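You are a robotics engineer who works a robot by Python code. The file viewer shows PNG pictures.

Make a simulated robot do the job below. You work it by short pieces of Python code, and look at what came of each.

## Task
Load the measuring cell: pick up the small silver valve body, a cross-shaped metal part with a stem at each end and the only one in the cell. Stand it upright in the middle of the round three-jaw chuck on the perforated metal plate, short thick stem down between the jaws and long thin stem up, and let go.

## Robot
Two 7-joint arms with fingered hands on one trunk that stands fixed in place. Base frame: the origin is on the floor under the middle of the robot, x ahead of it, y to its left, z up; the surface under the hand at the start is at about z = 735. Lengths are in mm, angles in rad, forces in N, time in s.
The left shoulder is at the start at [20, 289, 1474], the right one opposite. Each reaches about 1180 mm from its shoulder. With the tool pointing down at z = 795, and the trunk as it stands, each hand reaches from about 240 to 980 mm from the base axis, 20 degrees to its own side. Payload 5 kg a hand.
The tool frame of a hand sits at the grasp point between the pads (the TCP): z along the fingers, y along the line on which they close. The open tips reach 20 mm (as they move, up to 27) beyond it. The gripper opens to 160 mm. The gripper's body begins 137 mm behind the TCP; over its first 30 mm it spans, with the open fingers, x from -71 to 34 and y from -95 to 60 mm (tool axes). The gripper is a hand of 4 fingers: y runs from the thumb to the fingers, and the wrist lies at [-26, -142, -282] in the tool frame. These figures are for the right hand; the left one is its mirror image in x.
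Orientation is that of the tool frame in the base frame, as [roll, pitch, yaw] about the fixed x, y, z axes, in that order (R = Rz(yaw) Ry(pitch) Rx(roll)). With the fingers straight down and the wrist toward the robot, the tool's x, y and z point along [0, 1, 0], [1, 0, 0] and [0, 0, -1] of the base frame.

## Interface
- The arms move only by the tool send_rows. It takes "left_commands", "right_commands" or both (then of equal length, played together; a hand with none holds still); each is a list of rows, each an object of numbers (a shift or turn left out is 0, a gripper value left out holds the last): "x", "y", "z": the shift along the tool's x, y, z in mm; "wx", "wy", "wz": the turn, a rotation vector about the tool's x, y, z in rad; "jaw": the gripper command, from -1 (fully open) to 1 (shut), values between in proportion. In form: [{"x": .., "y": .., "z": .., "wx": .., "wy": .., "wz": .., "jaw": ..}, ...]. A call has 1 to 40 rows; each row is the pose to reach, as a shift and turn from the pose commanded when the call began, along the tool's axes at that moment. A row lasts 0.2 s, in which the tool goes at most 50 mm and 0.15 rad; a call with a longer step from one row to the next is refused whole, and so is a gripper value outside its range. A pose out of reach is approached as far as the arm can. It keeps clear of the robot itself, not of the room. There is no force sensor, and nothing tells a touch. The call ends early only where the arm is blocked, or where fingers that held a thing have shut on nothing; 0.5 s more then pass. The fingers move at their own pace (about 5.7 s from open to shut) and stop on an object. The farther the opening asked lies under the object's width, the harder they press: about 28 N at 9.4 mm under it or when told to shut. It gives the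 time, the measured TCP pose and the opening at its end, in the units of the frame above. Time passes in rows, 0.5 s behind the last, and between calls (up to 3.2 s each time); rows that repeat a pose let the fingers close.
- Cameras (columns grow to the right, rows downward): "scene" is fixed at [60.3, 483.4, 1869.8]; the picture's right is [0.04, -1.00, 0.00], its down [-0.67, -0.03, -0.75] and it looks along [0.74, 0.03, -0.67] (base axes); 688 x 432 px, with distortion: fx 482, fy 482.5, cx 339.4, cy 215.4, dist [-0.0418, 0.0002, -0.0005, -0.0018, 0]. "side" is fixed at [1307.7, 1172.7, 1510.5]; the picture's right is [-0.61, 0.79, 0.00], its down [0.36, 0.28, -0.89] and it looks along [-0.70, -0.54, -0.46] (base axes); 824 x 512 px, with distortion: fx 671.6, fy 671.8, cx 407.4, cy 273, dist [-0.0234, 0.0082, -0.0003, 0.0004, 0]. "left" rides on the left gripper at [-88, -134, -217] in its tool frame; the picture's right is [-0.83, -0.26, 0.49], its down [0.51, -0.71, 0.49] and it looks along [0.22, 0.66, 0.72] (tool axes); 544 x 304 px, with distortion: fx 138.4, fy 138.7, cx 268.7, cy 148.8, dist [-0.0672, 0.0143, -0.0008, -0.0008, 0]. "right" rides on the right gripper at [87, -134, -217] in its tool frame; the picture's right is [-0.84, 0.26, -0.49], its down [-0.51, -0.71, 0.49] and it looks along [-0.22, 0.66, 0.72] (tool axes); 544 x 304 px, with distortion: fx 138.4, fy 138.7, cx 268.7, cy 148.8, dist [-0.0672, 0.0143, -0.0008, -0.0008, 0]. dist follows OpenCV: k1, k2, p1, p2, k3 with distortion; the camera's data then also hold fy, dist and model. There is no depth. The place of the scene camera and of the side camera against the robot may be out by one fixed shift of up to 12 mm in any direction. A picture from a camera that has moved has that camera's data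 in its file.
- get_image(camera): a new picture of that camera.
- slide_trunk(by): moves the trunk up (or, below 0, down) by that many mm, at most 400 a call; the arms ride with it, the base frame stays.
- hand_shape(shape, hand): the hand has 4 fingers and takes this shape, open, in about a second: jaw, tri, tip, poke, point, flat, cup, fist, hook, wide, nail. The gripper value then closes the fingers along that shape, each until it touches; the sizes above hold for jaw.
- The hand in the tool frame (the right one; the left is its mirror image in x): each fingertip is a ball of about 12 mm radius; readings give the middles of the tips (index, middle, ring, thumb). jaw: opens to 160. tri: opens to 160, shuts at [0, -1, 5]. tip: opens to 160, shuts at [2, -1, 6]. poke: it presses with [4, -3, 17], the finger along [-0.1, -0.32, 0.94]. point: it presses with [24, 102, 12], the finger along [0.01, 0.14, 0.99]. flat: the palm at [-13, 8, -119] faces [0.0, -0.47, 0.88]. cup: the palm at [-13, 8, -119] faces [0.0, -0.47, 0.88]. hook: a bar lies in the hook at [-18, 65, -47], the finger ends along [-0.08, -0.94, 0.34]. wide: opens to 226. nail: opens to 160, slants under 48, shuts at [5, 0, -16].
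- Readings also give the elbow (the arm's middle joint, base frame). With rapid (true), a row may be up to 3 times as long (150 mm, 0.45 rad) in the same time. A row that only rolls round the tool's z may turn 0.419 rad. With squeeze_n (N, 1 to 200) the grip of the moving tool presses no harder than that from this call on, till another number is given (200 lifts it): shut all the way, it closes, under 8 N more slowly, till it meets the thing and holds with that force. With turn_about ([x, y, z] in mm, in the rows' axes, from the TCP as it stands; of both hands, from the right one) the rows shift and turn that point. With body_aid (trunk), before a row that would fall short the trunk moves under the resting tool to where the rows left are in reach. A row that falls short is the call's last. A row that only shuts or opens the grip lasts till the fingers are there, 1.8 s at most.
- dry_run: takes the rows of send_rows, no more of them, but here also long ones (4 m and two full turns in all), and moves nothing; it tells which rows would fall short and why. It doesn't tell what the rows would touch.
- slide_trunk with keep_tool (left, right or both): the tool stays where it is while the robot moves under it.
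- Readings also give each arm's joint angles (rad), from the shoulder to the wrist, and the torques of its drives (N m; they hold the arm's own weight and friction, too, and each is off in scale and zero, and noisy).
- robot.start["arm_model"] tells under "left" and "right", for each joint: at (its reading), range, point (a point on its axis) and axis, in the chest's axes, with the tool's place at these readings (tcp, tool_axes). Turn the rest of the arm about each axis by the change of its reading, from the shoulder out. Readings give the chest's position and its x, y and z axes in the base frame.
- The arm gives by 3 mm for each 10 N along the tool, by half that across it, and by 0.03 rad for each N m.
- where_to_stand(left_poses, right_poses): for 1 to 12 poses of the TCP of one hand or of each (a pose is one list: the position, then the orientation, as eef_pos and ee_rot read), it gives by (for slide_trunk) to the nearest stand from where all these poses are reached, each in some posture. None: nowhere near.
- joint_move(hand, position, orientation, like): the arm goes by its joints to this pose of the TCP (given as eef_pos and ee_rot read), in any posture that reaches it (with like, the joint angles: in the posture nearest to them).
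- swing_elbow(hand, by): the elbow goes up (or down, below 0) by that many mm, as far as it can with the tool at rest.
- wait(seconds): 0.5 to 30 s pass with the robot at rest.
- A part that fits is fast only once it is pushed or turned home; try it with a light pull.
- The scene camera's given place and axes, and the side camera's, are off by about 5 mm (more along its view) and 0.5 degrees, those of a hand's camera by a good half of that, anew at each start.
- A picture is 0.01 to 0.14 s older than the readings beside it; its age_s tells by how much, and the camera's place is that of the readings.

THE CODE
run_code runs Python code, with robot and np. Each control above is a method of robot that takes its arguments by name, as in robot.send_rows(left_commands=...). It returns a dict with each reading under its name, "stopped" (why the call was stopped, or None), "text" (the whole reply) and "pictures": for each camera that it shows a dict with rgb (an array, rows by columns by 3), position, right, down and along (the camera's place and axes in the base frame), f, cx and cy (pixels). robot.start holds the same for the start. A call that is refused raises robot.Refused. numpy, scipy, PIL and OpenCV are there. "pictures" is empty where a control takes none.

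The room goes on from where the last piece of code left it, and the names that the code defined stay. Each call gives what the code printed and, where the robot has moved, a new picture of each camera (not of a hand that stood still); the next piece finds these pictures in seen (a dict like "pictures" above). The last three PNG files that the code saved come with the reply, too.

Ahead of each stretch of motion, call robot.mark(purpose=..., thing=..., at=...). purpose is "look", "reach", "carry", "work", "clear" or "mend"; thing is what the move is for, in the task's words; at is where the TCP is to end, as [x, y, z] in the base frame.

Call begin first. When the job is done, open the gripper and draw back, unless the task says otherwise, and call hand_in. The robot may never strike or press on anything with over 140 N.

Request:
begin()

```text
The code runs in /workdir/runs/start0.
time_s: 0.0
left_eef_pos: [492.2, 507.6, 1294.2]
left_ee_rot: [-3.139, 0.001, 1.571]
left_opening: 159.5
left_shape: jaw
left_fingertips: [[-10.5, 90.8, 5.2], [19.9, 92.3, 5.7], [47.9, 93.1, 0.3], [-0.5, -93.2, 2.4]]
left_joint angles: [2.735, -0.11, -0.813, 2.302, -1.555, 0.735, 1.147]
left_joint torques: [24.61, -11.24, -6.72, -16.26, 2.52, 1.54, -0.01]
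left_elbow: [217.8, 267.0, 1875.8]
right_eef_pos: [597.2, 64.6, 1240.8]
right_ee_rot: [-3.139, 0.001, 1.573]
right_opening: 159.5
right_shape: jaw
right_fingertips: [[11.2, 91.1, 4.9], [-18.5, 92.1, 7.0], [-47.6, 93.6, -0.1], [-0.1, -93.0, 2.9]]
right_joint angles: [2.309, 0.082, 0.958, 1.96, 1.408, 0.979, -1.241]
right_joint torques: [40.41, 10.24, 15.66, -12.53, -3.64, 0.88, 0.36]
right_elbow: [364.6, -298.1, 1763.1]
trunk travel left (down, up): [-475.0, 215.0]
chest position: [9.2, 3.8, 1473.1]
chest axes: [[1.0, 0.0004, -0.0063], [-0.0004, 1.0, -0.0023], [0.0063, 0.0023, 1.0]]
at 0 s; pictures: scene, right, left, side
```

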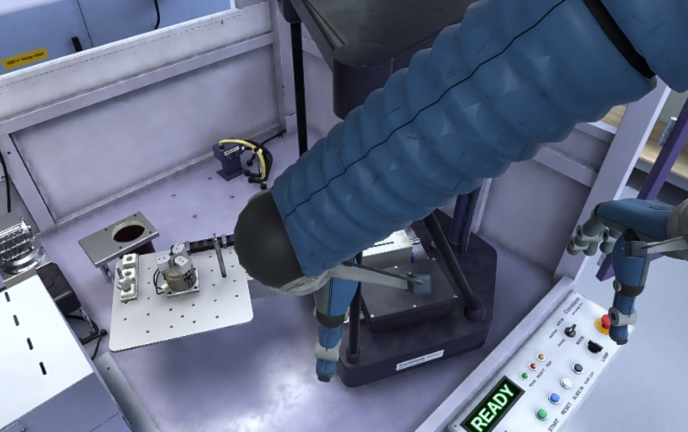

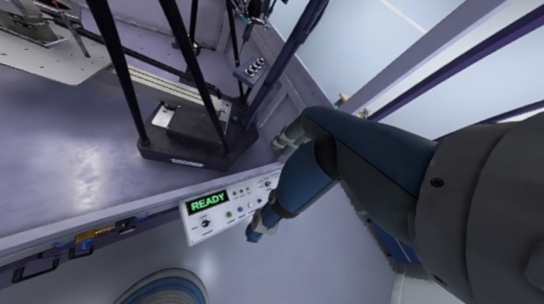

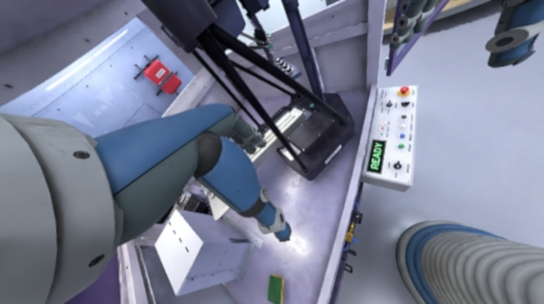

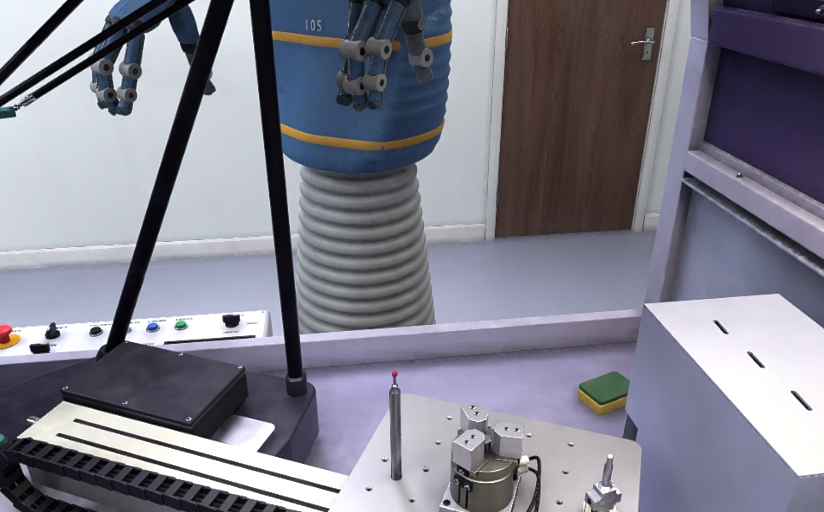

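```python
from PIL import Image
import cv2, json
print(robot.start.keys())
for k,v in robot.start['pictures'].items():
    print(k,{a:(b if a!='rgb' else b.shape) for a,b in v.items()})
print(robot.start['arm_model'])
def crop(p,box,s,name):
    im=Image.fromarray(p['rgb'] if isinstance(p,dict) else p).crop(box)
    im=im.resize((im.width*s,im.height*s),Image.BICUBIC); im.save(name)
S=robot.start['pictures']
crop(S['scene'],(70,200,270,360),6,'a.png')
crop(S['side'],(420,380,660,512),5,'b.png')
```

```text
dict_keys(['stopped', 'text', 'time_s', 'left_eef_pos', 'left_ee_rot', 'left_opening', 'left_shape', 'left_fingertips', 'left_joint angles', 'left_joint torques', 'left_elbow', 'right_eef_pos', 'right_ee_rot', 'right_opening', 'right_shape', 'right_fingertips', 'right_joint angles', 'right_joint torques', 'right_elbow', 'trunk travel left (down, up)', 'chest position', 'chest axes', 'pictures', 'arm_model'])
scene {'position': array([  60.3,  483.4, 1869.8]), 'right': array([ 0.0383, -0.9993,  0.    ]), 'down': array([-0.6662, -0.0255, -0.7454]), 'along': array([ 0.7448,  0.0285, -0.6666]), 'f': 482.0, 'cx': 339.4, 'cy': 215.4, 'fy': 482.5, 'dist': array([-0.0418,  0.0002, -0.0005, -0.0018,  0.    ]), 'model': 'radial', 'age_s': 0.083, 'rgb': (432, 688, 3)}
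right {'position': array([ 463.7,  152.8, 1458.7]), 'right': array([ 0.2593, -0.834 ,  0.4871]), 'down': array([-0.7088, -0.5069, -0.4906]), 'along': array([ 0.6561, -0.218 , -0.7225]), 'f': 138.4, 'cx': 268.7, 'cy': 148.8, 'fy': 138.7, 'dist': array([-0.0672,  0.0143, -0.0008, -0.0008,  0.    ]), 'model': 'radial', 'age_s': 0.025, 'rgb': (304, 544, 3)}
left {'position': array([ 359.2,  420.6, 1514.1]), 'right': array([-0.2589, -0.8355, -0.4846]), 'down': array([-0.7105,  0.5046, -0.4904]), 'along': array([ 0.6543,  0.2174, -0.7244]), 'f': 138.4, 'cx': 268.7, 'cy': 148.8, 'fy': 138.7, 'dist': array([-0.0672,  0.0143, -0.0008, -0.0008,  0.    ]), 'model': 'radial', 'age_s': 0.017, 'rgb': (304, 544, 3)}
side {'position': array([1307.7, 1172.7, 1510.5]), 'right': array([-0.6095,  0.7928,  0.    ]), 'down': array([ 0.363 ,  0.2791, -0.889 ]), 'along': array([-0.7048, -0.5418, -0.4579]), 'f': 671.6, 'cx': 407.4, 'cy': 273.0, 'fy': 671.8, 'dist': array([-0.0234,  0.0082, -0.0003,  0.0004,  0.    ]), 'model': 'radial', 'age_s': 0.108, 'rgb': (512, 824, 3)}
{'left': {'at': [2.73476, -0.1103, -0.81385, 2.30139, -1.55526, 0.73409, 1.14738], 'range': [[-1.15192, 2.96706], [-0.40143, 2.56563], [-2.56563, 2.56563], [0.03491, 2.51327], [-2.86234, 2.86234], [-2.00713, 2.00713], [-3.00197, 3.00197]], 'point': [[10.7, 204.9, 1.5], [10.7, 285.7, 1.7], [62.7, 270.6, 124.4], [207.0, 260.6, 404.2], [263.4, 355.4, 323.7], [329.6, 527.5, 112.1], [363.2, 527.7, 68.6]], 'axis': [[0.0, -1.0, -0.0023], [-0.9208, -0.0009, 0.39], [-0.3876, 0.1122, -0.915], [-0.6398, 0.6818, 0.3547], [-0.2356, -0.6133, 0.7539], [-0.7214, -0.4094, -0.5585], [-0.6111, -0.0029, 0.7915]], 'slides': [False, False, False, False, False, False, False], 'tcp': [475.3, 502.1, -168.2], 'tool_axes': [[-0.0005, 1.0, 0.0033], [0.9999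, 0.0004, 0.0117], [0.0117, 0.0033, -0.9999]]}, 'right': {'at': [2.30977, 0.08221, 0.95871, 1.95983, 1.40813, 0.97843, -1.24145], 'range': [[-1.15192, 2.96706], [-0.40143, 2.56563], [-2.56563, 2.56563], [0.03491, 2.51327], [-2.86234, 2.86234], [-2.00713, 2.00713], [-3.00197, 3.00197]], 'point': [[10.7, -211.6, 0.5], [10.7, -292.4, 0.3], [108.9, -303.7, 91.0], [353.4, -301.6, 289.5], [399.6, -189.5, 226.6], [435.7, 31.5, 57.3], [469.3, 31.6, 13.7]], 'axis': [[0.0, -1.0, -0.0023], [0.6782, 0.0017, -0.7349], [0.7324, -0.0836, 0.6757], [-0.5204, 0.5712, 0.6348], [0.1284, 0.7872, -0.6032], [-0.7488, -0.3218, -0.5794], [0.6111, 0.0032, -0.7915]], 'slides': [False, False, False, False, False, False, False], 'tcp': [581.4, 58.9, -222.9], 'tool_axes': [[-0.0007, 1.0, 0.0035], [0.9999, 0.0006, 0.0117], [0.0117, 0.0035, -0.9999]]}}
at 0 s; pictures: a.png, b.png
```

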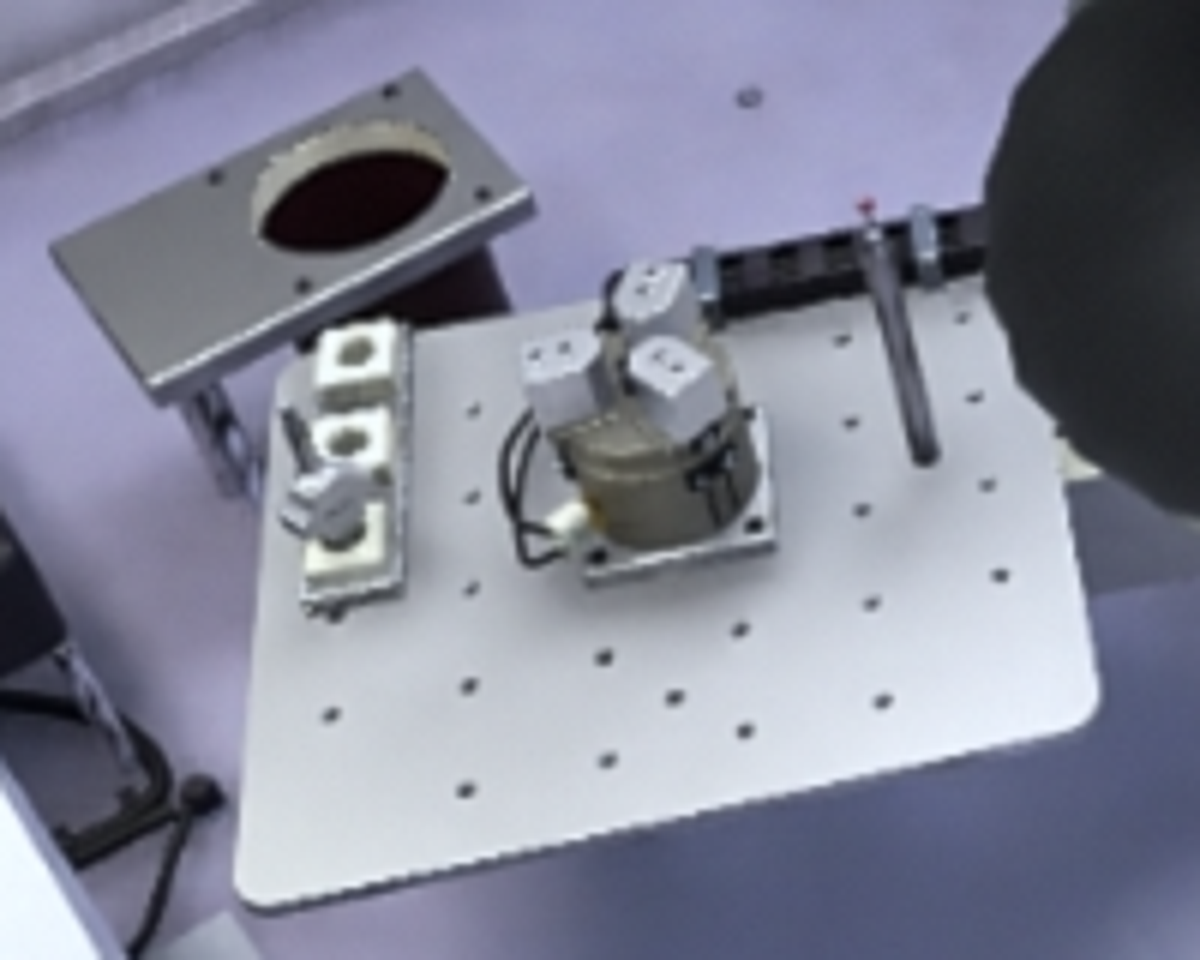

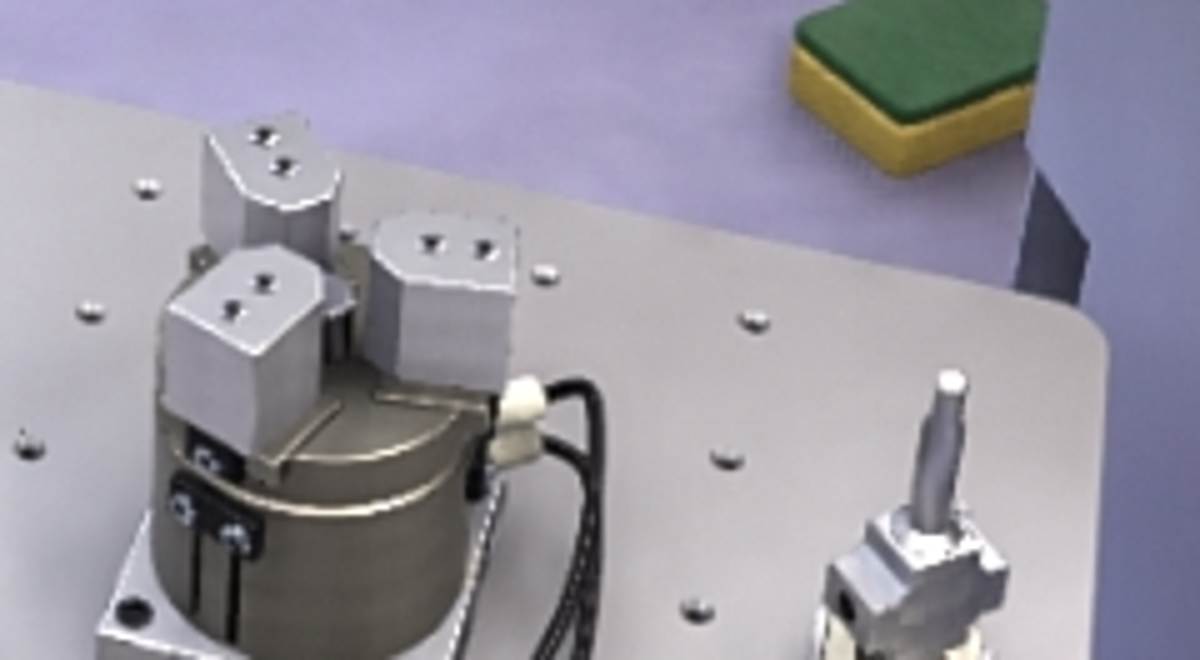

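```python
def avg(cam,n=6):
    ps=[robot.get_image(camera=cam)['pictures'][cam] for _ in range(n)]
    p=dict(ps[-1]); p['rgb']=np.clip(np.mean([q['rgb'].astype(float) for q in ps],0)+.5,0,255).astype(np.uint8); return p
sc=avg('scene'); sd=avg('side')
from PIL import ImageDraw
def cropg(p,box,s,name,step=10,pts=None):
    im=Image.fromarray(p['rgb'] if isinstance(p,dict) else p).crop(box)
    im=im.resize((im.width*s,im.height*s),Image.LANCZOS)
    d=ImageDraw.Draw(im)
    for u in range((box[0]//step+1)*step,box[2],step):
        x=(u-box[0]+.5)*s; d.line([x,0,x,8],fill=(255,0,0)); d.text((x+2,8),str(u),fill=(255,0,0))
    for v in range((box[1]//step+1)*step,box[3],step):
        y=(v-box[1]+.5)*s; d.line([0,y,8,y],fill=(255,0,0)); d.text((10,y-5),str(v),fill=(255,0,0))
    if pts is not None:
        for q in pts:
            x=(q[0]-box[0]+.5)*s;y=(q[1]-box[1]+.5)*s; d.ellipse([x-2,y-2,x+2,y+2],fill=(0,255,0))
    im.save(name)
cropg(sc,(105,245,155,305),16,'a.png',5)
cropg(sd,(570,445,640,512),14,'b.png',5)
cropg(sc,(145,235,205,300),15,'c.png',5)
```

```text
at 0 s; pictures: a.png, b.png, c.png
```

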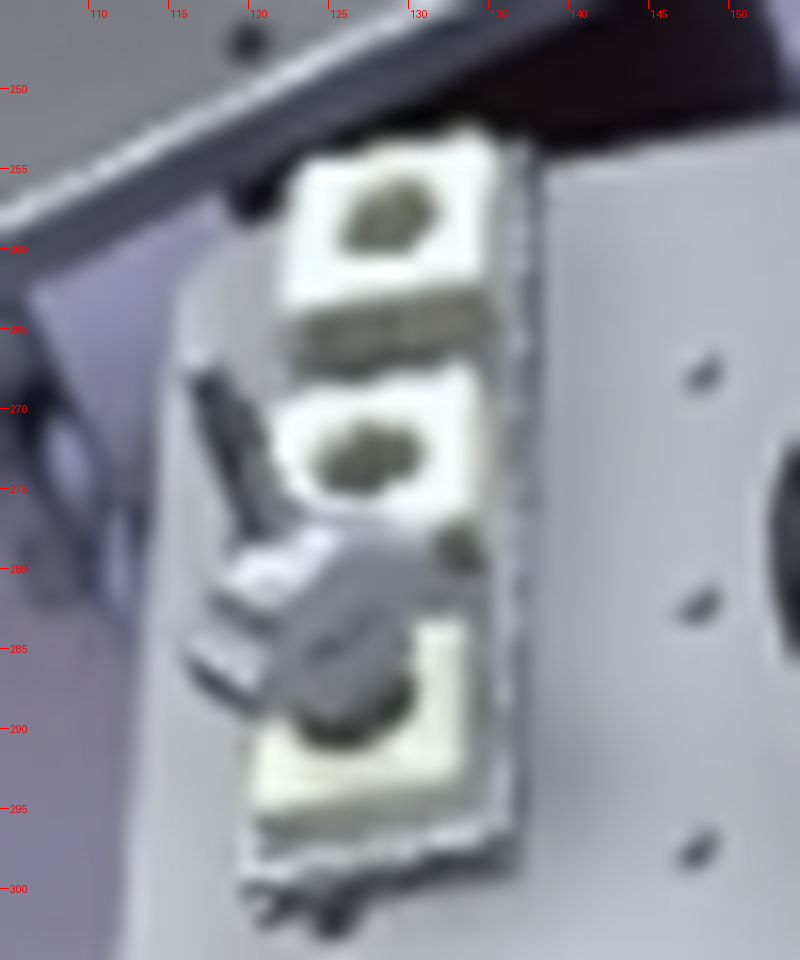

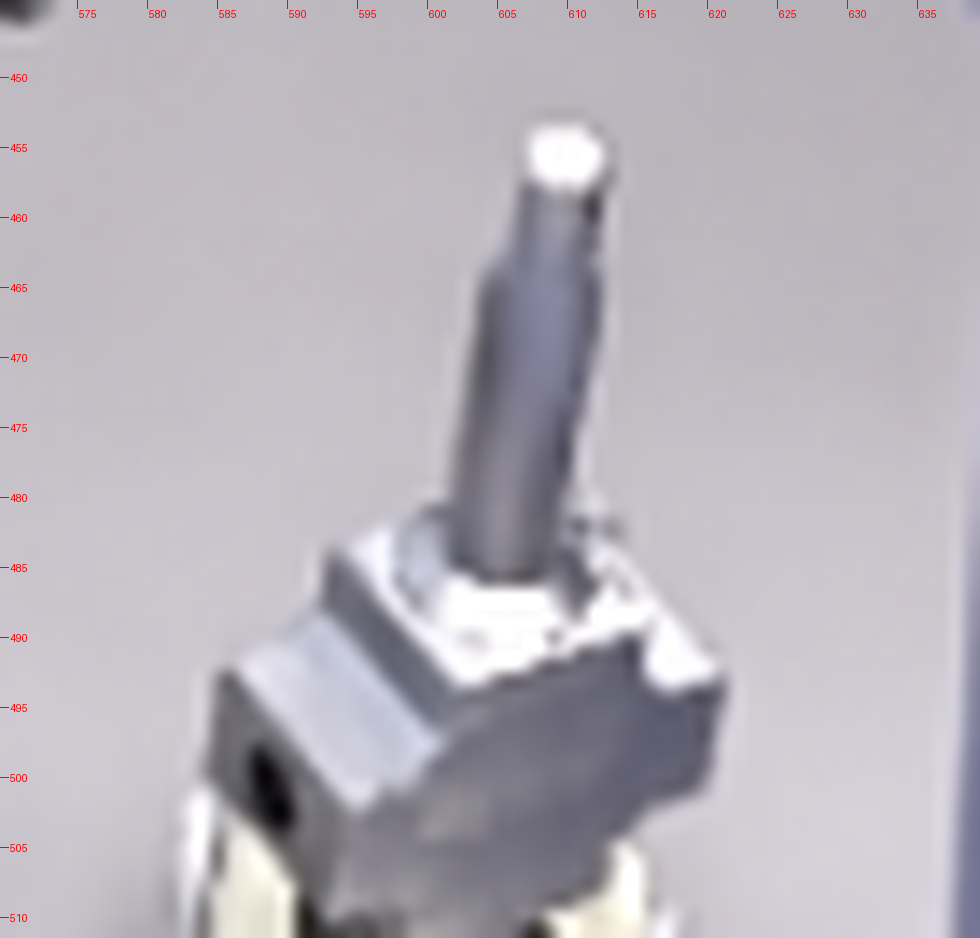

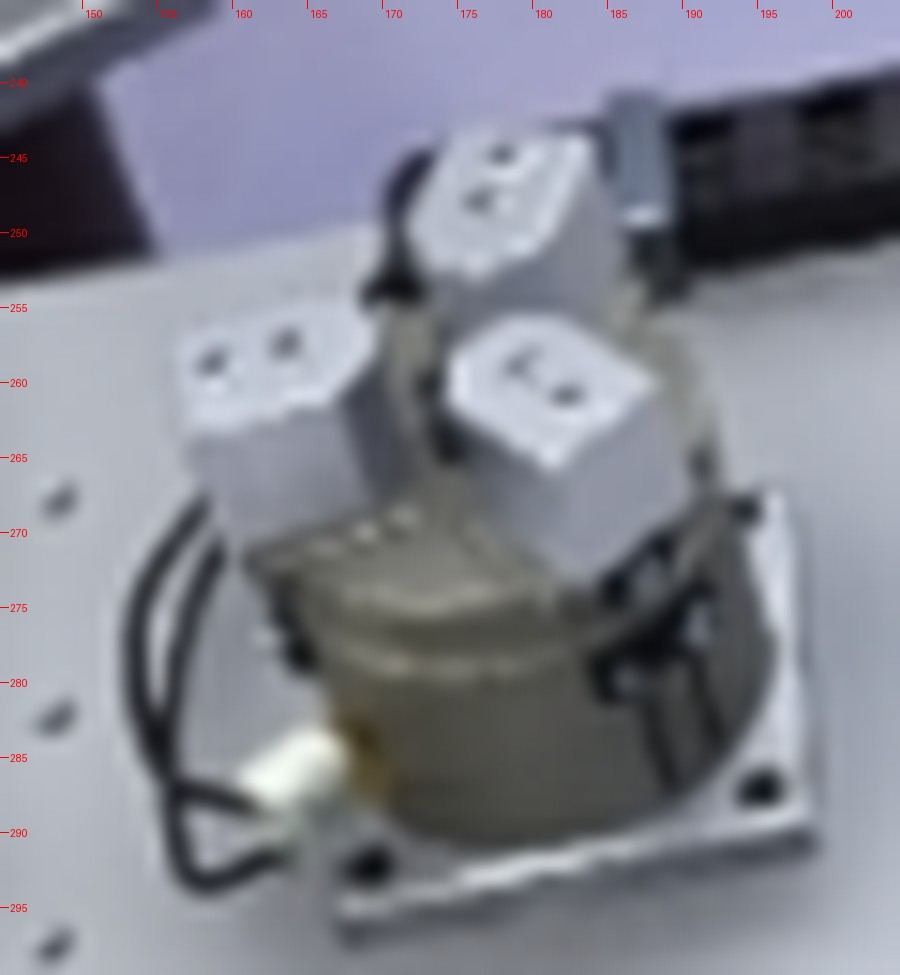

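```python
def K(p): return np.array([[p['f'],0,p['cx']],[0,p['fy'],p['cy']],[0,0,1.]])
def Rc(p):
    M=np.array([p['right'],p['down'],p['along']],float); u,s,vt=np.linalg.svd(M); return u@vt
def ray(p,uv):
    n=cv2.undistortPointsIter(np.array([[uv]],float),K(p),np.array(p['dist'],float),None,None,(3,100,1e-9))[0,0] if hasattr(cv2,'undistortPointsIter') else cv2.undistortPoints(np.array([[uv]],float),K(p),np.array(p['dist'],float),criteria=(3,100,1e-9))[0,0]
    d=Rc(p).T@np.array([n[0],n[1],1]); return np.array(p['position'],float),d/np.linalg.norm(d)
def proj(p,X):
    X=np.atleast_2d(np.array(X,float)); Xc=(X-p['position'])@Rc(p).T
    return cv2.projectPoints(Xc,np.zeros(3),np.zeros(3),K(p),np.array(p['dist'],float))[0][:,0]
def tri(obs):
    A=np.zeros((3,3));b=np.zeros(3);rs=[ray(p,uv) for p,uv in obs]
    for o,d in rs:
        M=np.eye(3)-np.outer(d,d);A+=M;b+=M@o
    X=np.linalg.solve(A,b)
    return X,[round(float(np.linalg.norm(np.cross(X-o,d))),1) for o,d in rs]
def onz(p,uv,z):
    o,d=ray(p,uv); return o+d*(z-o[2])/d[2]
np.set_printoptions(precision=2,suppress=True)
cropg(sd,(440,395,545,512),9,'a.png',5)
cropg(sd,(330,360,660,512),4,'b.png',10)
cropg(sc,(100,225,265,360),7,'c.png',10)
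print('tip',tri([(sc,(116.8,266.8)),(sd,(609.9,455.6))]))
print('probe',tri([(sc,(214,234)),(sd,(394.5,374))]))
for a,b in [((158.6,258.6),(516.5,429.3)),((163.5,257.4),(505.8,428.2)),((182.3,260.7),(472.2,406.6)),((179.2,258.8),(476.2,412.7)),((177.9,244.8),(466.2,441.5)),((176.5,247.9),(472.3,436))]:
    print(tri([(sc,a),(sd,b)]))
```

```text
tip (array([ 783.38, 1023.64, 1046.17]), [0.8, 0.8])
probe (array([ 854.57,  806.46, 1090.44]), [0.5, 0.5])
(array([ 809.47,  932.58, 1050.15]), [0.7, 0.7])
(array([ 814.18,  922.61, 1049.64]), [0.6, 0.6])
(array([ 805.64,  875.71, 1049.63]), [0.4, 0.4])
(array([ 811.49,  884.64, 1049.45]), [0.5, 0.5])
(array([ 856.34,  900.91, 1049.64]), [0.3, 0.3])
(array([ 845.78,  901.3 , 1049.76]), [0.2, 0.2])
at 0 s; pictures: a.png, b.png, c.png
```

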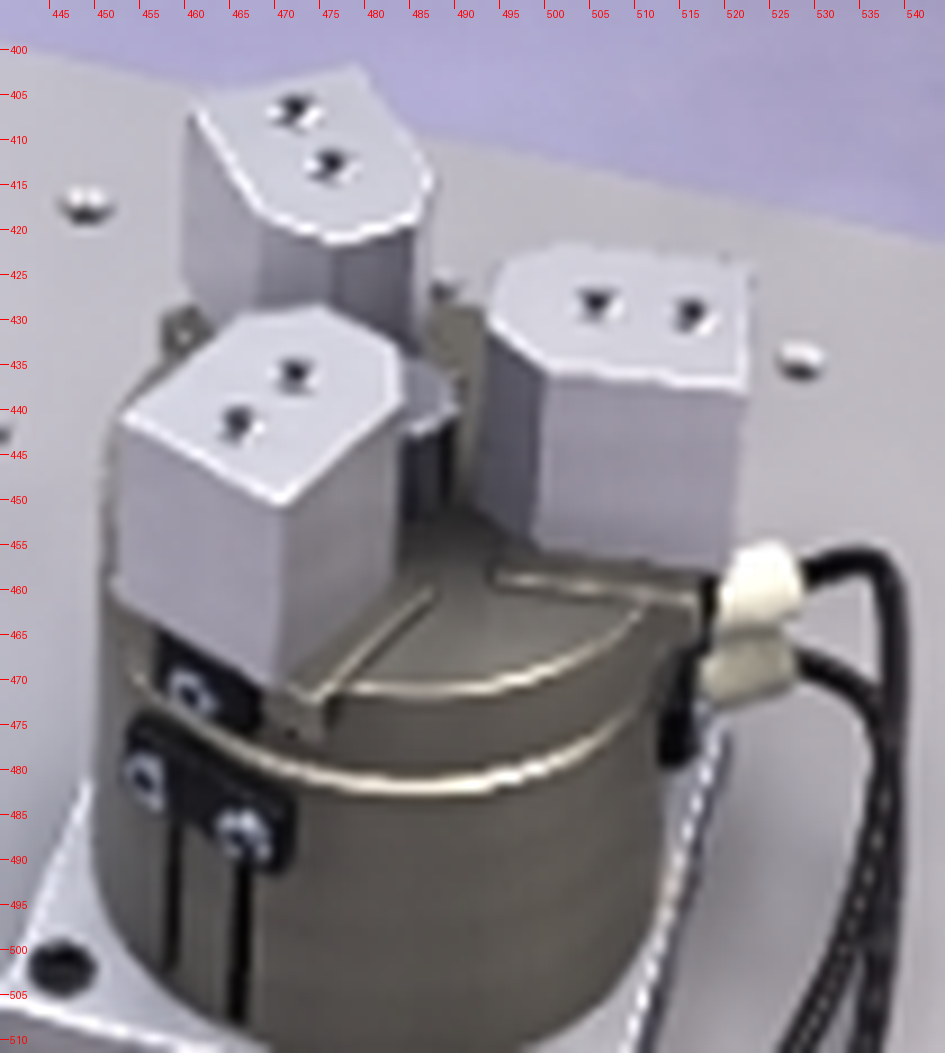

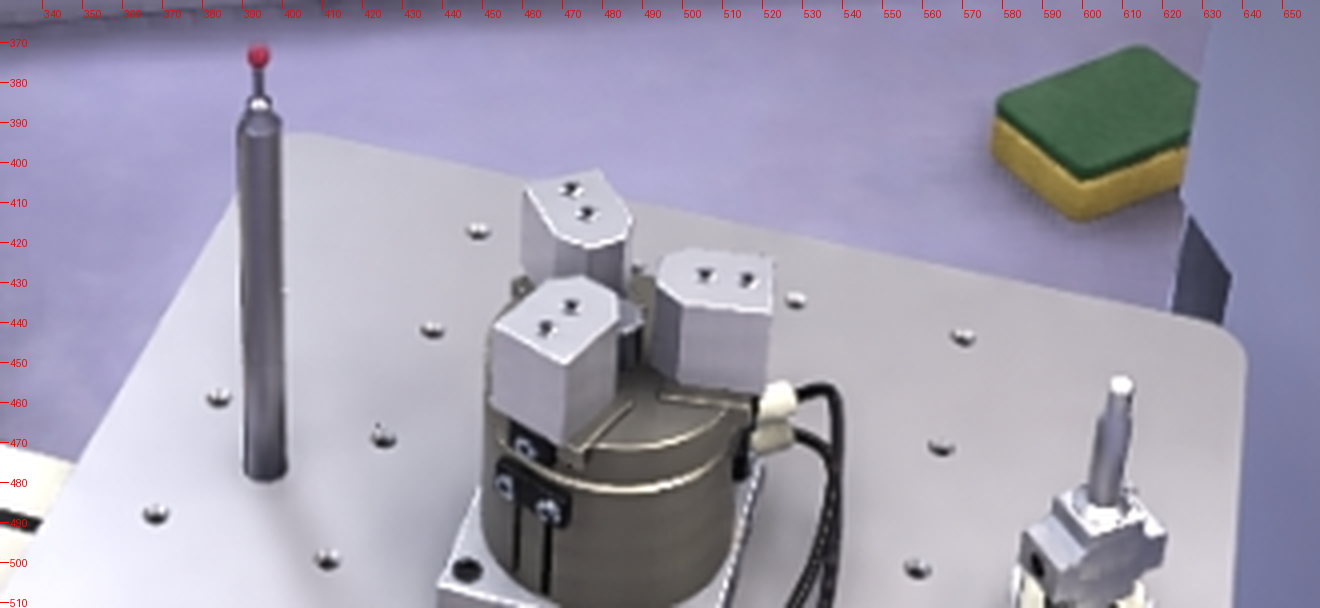

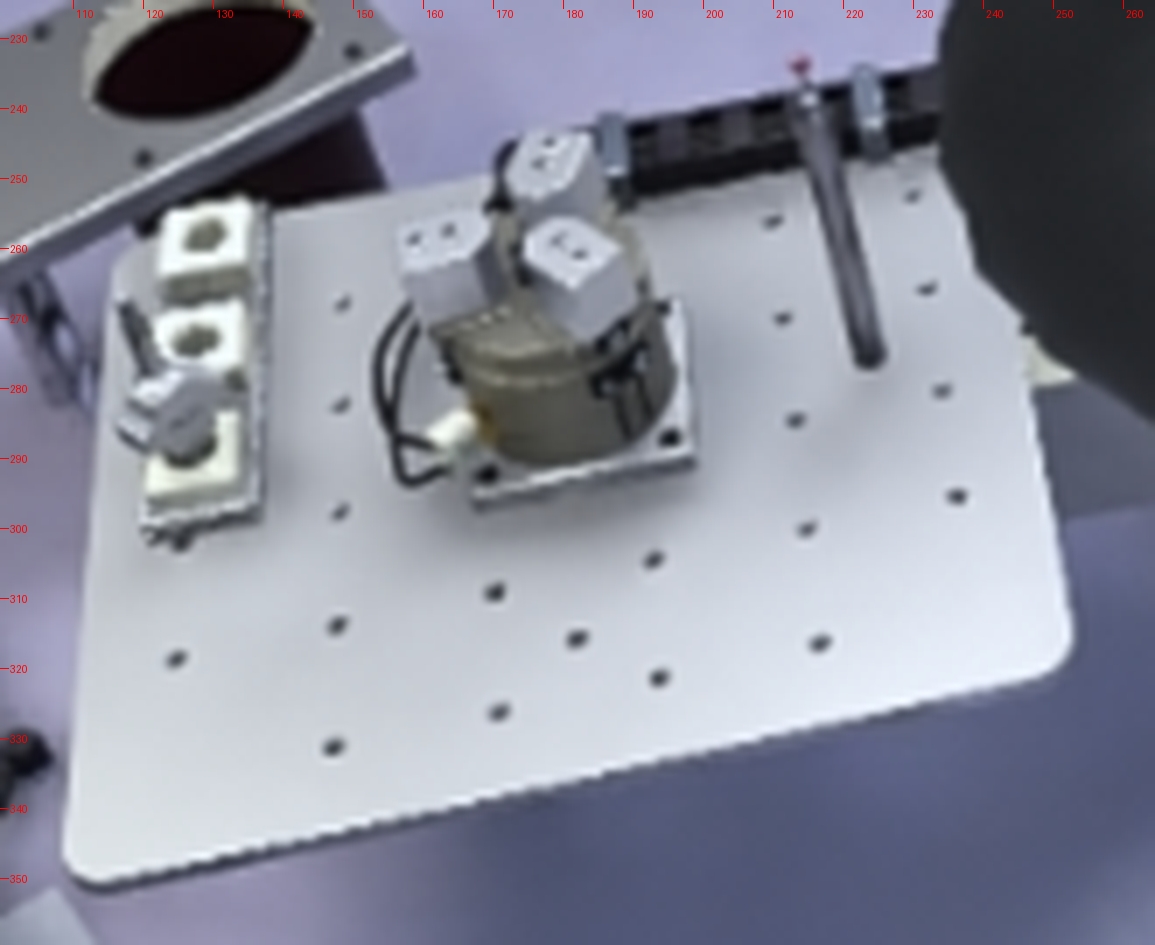

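```python
Hsd=[(449,417),(437.5,442),(425,469),(411,499),(384,458.7),(368,488),(528.5,434.3),(570,443.7),(564.7,471),(558.7,501.5),(489,426.5)]
Hsc=[(216.7,316.3),(214.8,300),(213.2,284.5),(211.4,270),(236.3,295.3),(234,280.3),(170.7,326.2),(147.1,331.2),(147.6,313.8),(148,297.6),(193.6,321.3)]
for a,b in zip(Hsc,Hsd): print(tri([(sc,a),(sd,b)]))
# part heights along axis in side view
for z in range(1046,960,-5): print(z,proj(sd,[783.4,1023.6,z]),proj(sc,[783.4,1023.6,z]))
print('jaw outline')
for uv in [(461,406.8),(479,402),(487.5,414.5),(485.5,419),(476.5,421.3),(468.2,418),(494,430),(500.5,435.7),(522.5,437.5),(523,423.3),(495.5,424.5),(501,421.5),(453,440.7),(470.5,450),(484,439),(483.5,433.3),(475,428.5),(466,429.5)]:
    X=onz(sd,uv,1050); print(uv,X,np.hypot(*(X[:2]-[823.8,903])))
for z in range(1050,1000,-5): print(z,proj(sd,[823.8,903,z]),proj(sc,[823.8,903,z]))
cropg(sd,(320,0,460,125),8,'a.png',10)
cropg(sc,(290,250,450,400),6,'b.png',10)
Image.fromarray(sc['rgb']).resize((1376,864),Image.LANCZOS).save('c.png')
```

```text
(array([728.69, 795.85, 945.46]), [0.1, 0.1])
(array([776.36, 811.35, 945.03]), [0.2, 0.2])
(array([823.81, 826.57, 945.29]), [0.2, 0.2])
(array([871.13, 842.1 , 945.51]), [0.0, 0.0])
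(array([816.43, 765.34, 919.84]), [5.8, 5.8])
(array([865.69, 781.17, 918.96]), [5.9, 5.9])
(array([696.18, 894.84, 946.17]), [0.7, 0.7])
(array([680.25, 944.32, 946.27]), [1.2, 1.2])
(array([727.86, 959.61, 946.57]), [0.7, 0.7])
(array([775.3 , 974.95, 946.54]), [0.3, 0.3])
(array([712.64, 846.56, 944.98]), [0.1, 0.1])
1046 [[610.66 455.71]] [[117.21 266.79]]
1041 [[609.95 459.54]] [[117.88 268.25]]
1036 [[609.24 463.34]] [[118.54 269.7 ]]
1031 [[608.54 467.12]] [[119.2  271.14]]
1026 [[607.85 470.88]] [[119.85 272.57]]
1021 [[607.15 474.6 ]] [[120.5  273.99]]
1016 [[606.47 478.3 ]] [[121.15 275.41]]
1011 [[605.78 481.98]] [[121.79 276.82]]
1006 [[605.11 485.62]] [[122.43 278.21]]
1001 [[604.43 489.25]] [[123.07 279.61]]
996 [[603.76 492.85]] [[123.7  280.99]]
991 [[603.1  496.42]] [[124.33 282.36]]
986 [[602.44 499.97]] [[124.95 283.73]]
981 [[601.78 503.5 ]] [[125.57 285.09]]
976 [[601.13 507.  ]] [[126.19 286.44]]
971 [[600.48 510.48]] [[126.81 287.78]]
966 [[599.84 513.93]] [[127.42 289.11]]
961 [[599.2  517.36]] [[128.03 290.44]]
jaw outline
(461, 406.8) [ 813.9   866.14 1050.  ] 38.17006333152172
(479, 402) [ 795.03  877.16 1050.  ] 38.67225713648792
(487.5, 414.5) [ 807.54  895.66 1050.  ] 17.83912908975534
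(485.5, 419) [ 815.13  897.86 1050.  ] 10.074927234852527
(476.5, 421.3) [ 824.06  892.32 1050.  ] 10.678890082022866
(468.2, 418) [ 824.86  882.5  1050.  ] 20.529407365521035
(494, 430) [ 824.73  914.03 1050.  ] 11.07404477176149
(500.5, 435.7) [ 828.24  923.84 1050.  ] 21.30970404591451
(522.5, 437.5) [ 817.01  943.   1050.  ] 40.57295526935405
(523, 423.3) [ 797.21  932.65 1050.  ] 39.82050706881481
(495.5, 424.5) [ 816.34  910.8  1050.  ] 10.791583523072404
(501, 421.5) [ 808.7  912.9 1050. ] 18.059838644436063
(453, 440.7) [ 863.95  889.62 1050.  ] 42.31892292194928
(470.5, 450) [ 864.66  911.03 1050.  ] 41.64339226481111
(484, 439) [ 842.73  913.11 1050.  ] 21.46165906273321
(483.5, 433.3) [ 835.66  908.13 1050.  ] 12.926315884186717
(475, 428.5) [ 834.67  897.22 1050.  ] 12.313530561489603
(466, 429.5) [ 841.65  890.69 1050.  ] 21.681166129708853
1050 [[485.33 425.25]] [[173.17 254.48]]
1045 [[485.07 429.  ]] [[173.66 255.95]]
1040 [[484.81 432.72]] [[174.15 257.41]]
1035 [[484.56 436.42]] [[174.63 258.86]]
1030 [[484.3 440.1]] [[175.11 260.3 ]]
1025 [[484.05 443.75]] [[175.59 261.74]]
1020 [[483.8  447.37]] [[176.07 263.16]]
1015 [[483.55 450.98]] [[176.54 264.58]]
1010 [[483.3  454.56]] [[177.01 265.99]]
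1005 [[483.06 458.11]] [[177.48 267.39]]
at 0 s; pictures: a.png, b.png, c.png
```

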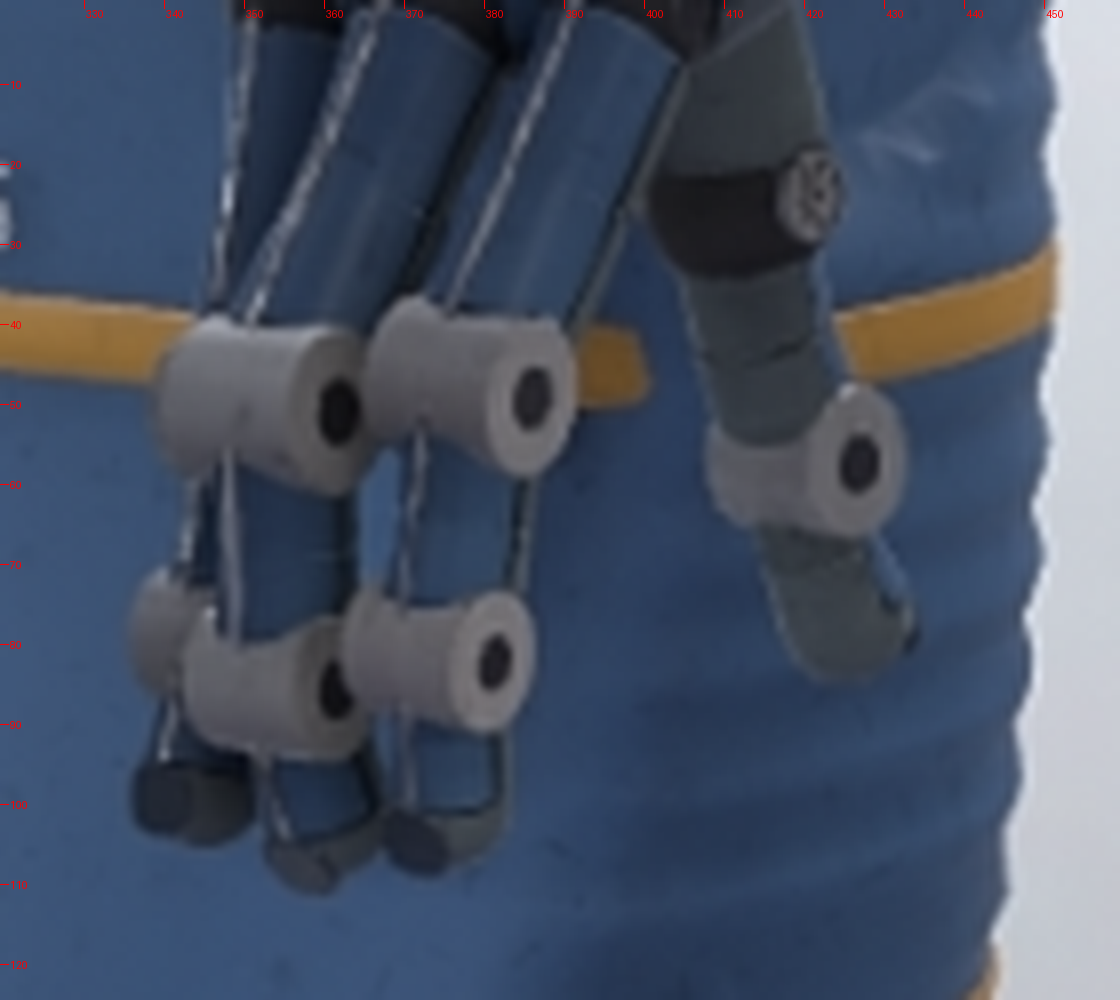

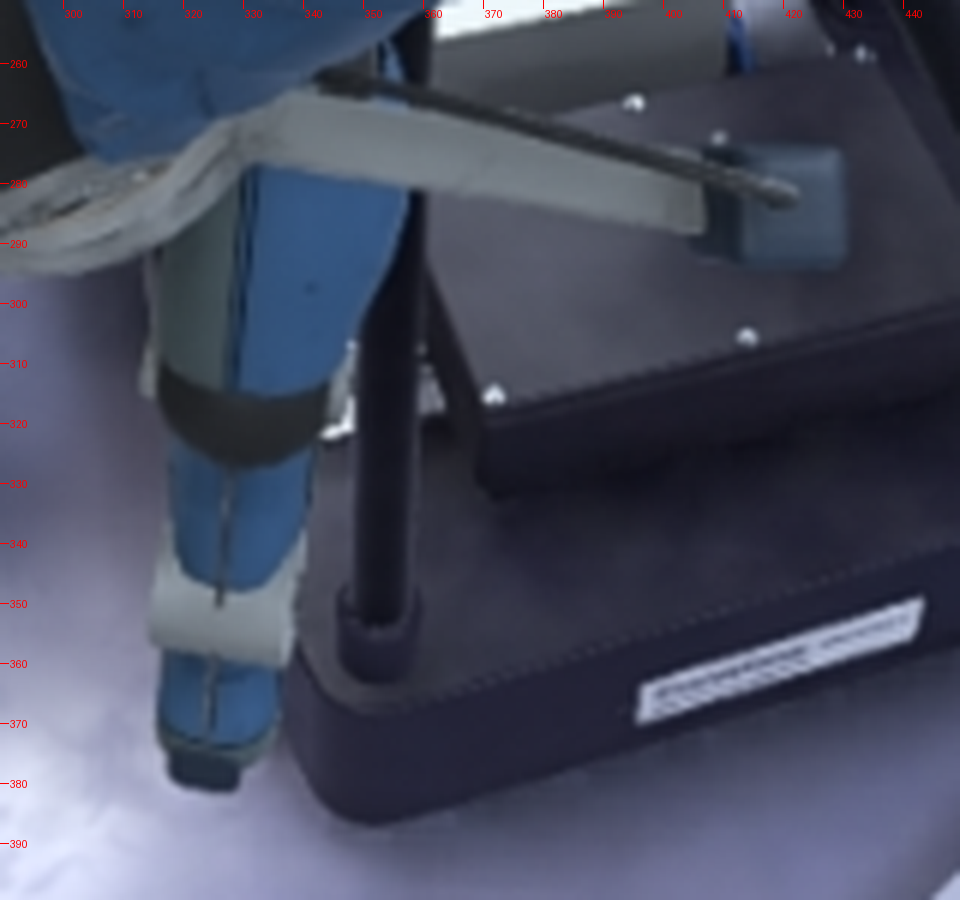

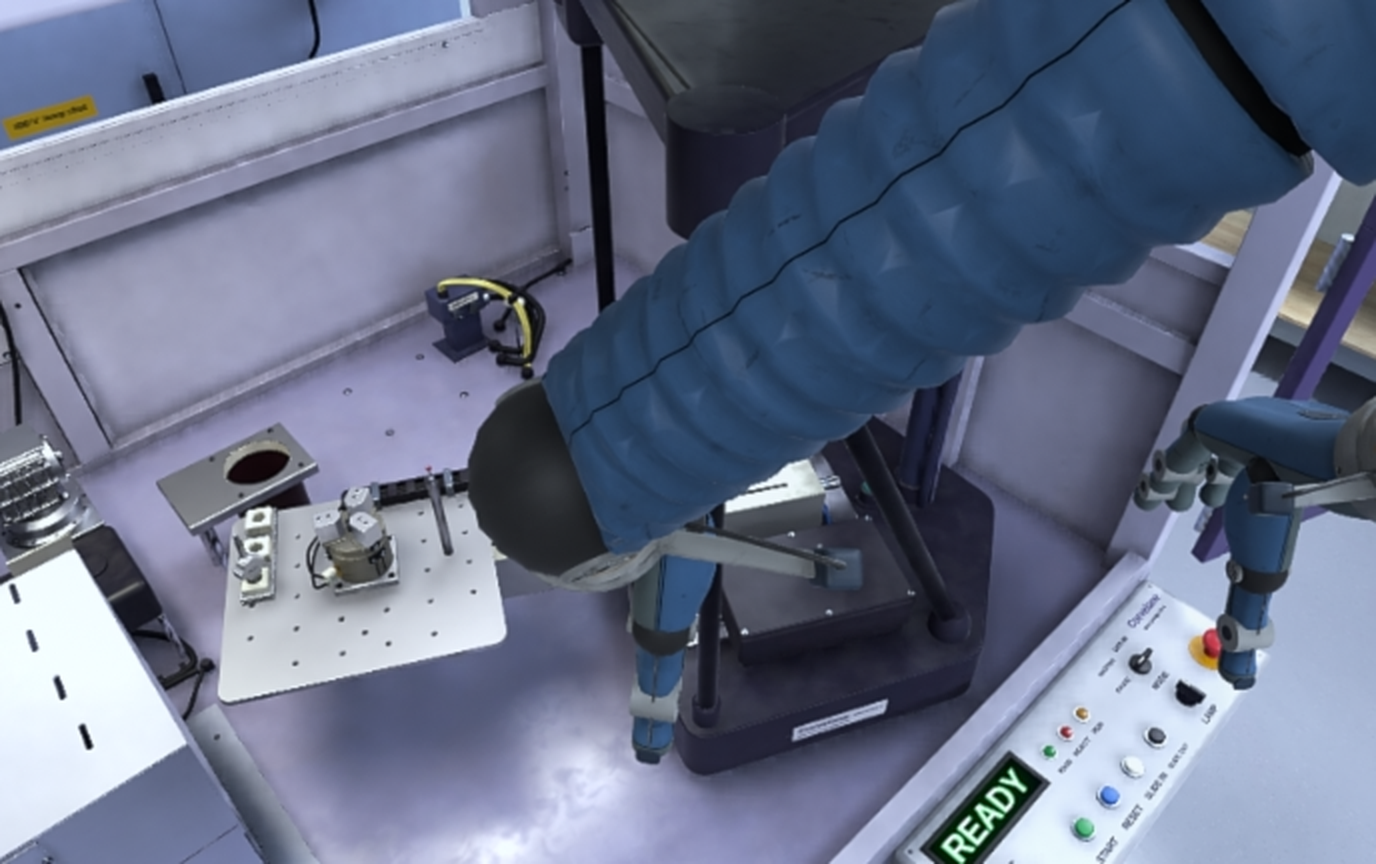

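```python
for z,L in [(1005,[(593.3,483.6),(602.5,493.5),(615.5,489.5)]),(1000,[(585.7,492),(595,502.3),(621.3,492.3)]),(988,[(584,500),(593,510),(619.5,501)])]:
    for uv in L: print(z,uv,onz(sd,uv,z))
print('scene')
for z,L in [(1005,[(117.6,281.2),(122,283),(126.3,277.5)]),(1000,[(115.8,284.6),(120.5,287.3)])]:
    for uv in L: print(z,uv,onz(sc,uv,z))
print('box corner',tri([(sc,(95,372)),(sd,(645,304))]))
print('box corner2',tri([(sc,(37.5,274.5)),(sd,(797,475))]))
print('strut base',tri([(sc,(352.5,351)),(sd,(296,378))]))
X,_=tri([(sc,(95,372)),(sd,(645,304))]); print(onz(sd,(779,294),X[2]))
B,_=tri([(sc,(352.5,351)),(sd,(296,378))])
for z in range(900,1800,100): print(z,proj(sc,[B[0],B[1],z]),proj(sd,[B[0],B[1],z]))
from scipy.spatial.transform import Rotation as Ro
def Rof(r,h='left'): return Ro.from_euler('xyz',r[h+'_ee_rot']).as_matrix()
def tips(r,h='left'): return np.array(r[h+'_eef_pos'])+np.array(r[h+'_fingertips'])@Rof(r,h).T
r=robot.start
T=np.vstack([tips(r),tips(r,'right')])
print(T,proj(sd,T),proj(sc,T))
cropg(sd,(70,0,460,125),3,'a.png',20,proj(sd,T))
cropg(sc,(290,190,688,400),3,'b.png',20,np.vstack([proj(sc,T),proj(sc,S['left']['position']),proj(sc,S['right']['position'])]))
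lf=avg('left'); cropg(lf,(0,0,544,304),3,'c.png',20,proj(lf,[[783.4,1023.6,1046],[823.8,903,1050],X,B]))
```

```text
1005 (593.3, 483.6) [ 787.02 1012.53 1005.  ]
1005 (602.5, 493.5) [ 794.18 1025.55 1005.  ]
1005 (615.5, 489.5) [ 781.04 1033.86 1005.  ]
1000 (585.7, 492) [ 797.54 1009.62 1000.  ]
1000 (595, 502.3) [ 804.83 1022.9  1000.  ]
1000 (621.3, 492.3) [ 775.93 1038.71 1000.  ]
988 (584, 500) [ 796.94 1009.07  988.  ]
988 (593, 510) [ 803.91 1022.01  988.  ]
988 (619.5, 501) [ 776.1  1038.71  988.  ]
scene
1005 (117.6, 281.2) [ 774.66 1032.29 1005.  ]
1005 (122, 283) [ 769.72 1019.79 1005.  ]
1005 (126.3, 277.5) [ 786.84 1015.79 1005.  ]
1000 (115.8, 284.6) [ 768.34 1035.8  1000.  ]
1000 (120.5, 287.3) [ 760.81 1021.58 1000.  ]
box corner (array([ 505.15,  952.67, 1067.45]), [0.1, 0.1])
box corner2 (array([ 731.37, 1177.34, 1070.24]), [0.9, 0.9])
strut base (array([706.05, 477.51, 853.1 ]), [1.5, 1.5])
[ 366.27 1089.01 1067.45]
900 [[352.38 340.32]] [[292.88 353.93]]
1000 [[353.24 314.49]] [[287.77 299.86]]
1100 [[354.2 285.1]] [[282.24 240.75]]
1200 [[355.29 251.4 ]] [[276.22 175.95]]
1300 [[356.53 212.43]] [[269.68 104.67]]
1400 [[357.95 166.9 ]] [[262.52  26.  ]]
1500 [[359.59 113.17]] [[254.66 -61.15]]
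1600 [[361.5   49.01]] [[ 245.97 -158.18]]
1700 [[363.73 -28.52]] [[ 236.25 -266.97]]
[[ 582.99  497.11 1288.78]
 [ 584.48  527.51 1288.24]
 [ 585.29  555.52 1293.61]
 [ 398.99  507.08 1292.04]
 [ 688.26   76.   1235.65]
 [ 689.32   46.3  1233.58]
 [ 690.9    17.21 1240.7 ]
 [ 504.19   64.29 1238.14]] [[343.07  98.51]
 [358.08 101.98]
 [372.56 101.04]
 [423.34  77.22]
 [123.37 107.38]
 [113.62 106.27]
 [103.02 100.1 ]
 [205.92  86.99]] [[343.29 267.86]
 [324.54 266.86]
 [307.17 263.74]
 [331.26 369.24]
 [572.78 250.46]
 [588.09 251.21]
 [604.66 248.27]
 [617.45 334.13]]
at 0 s; pictures: a.png, b.png, c.png
```

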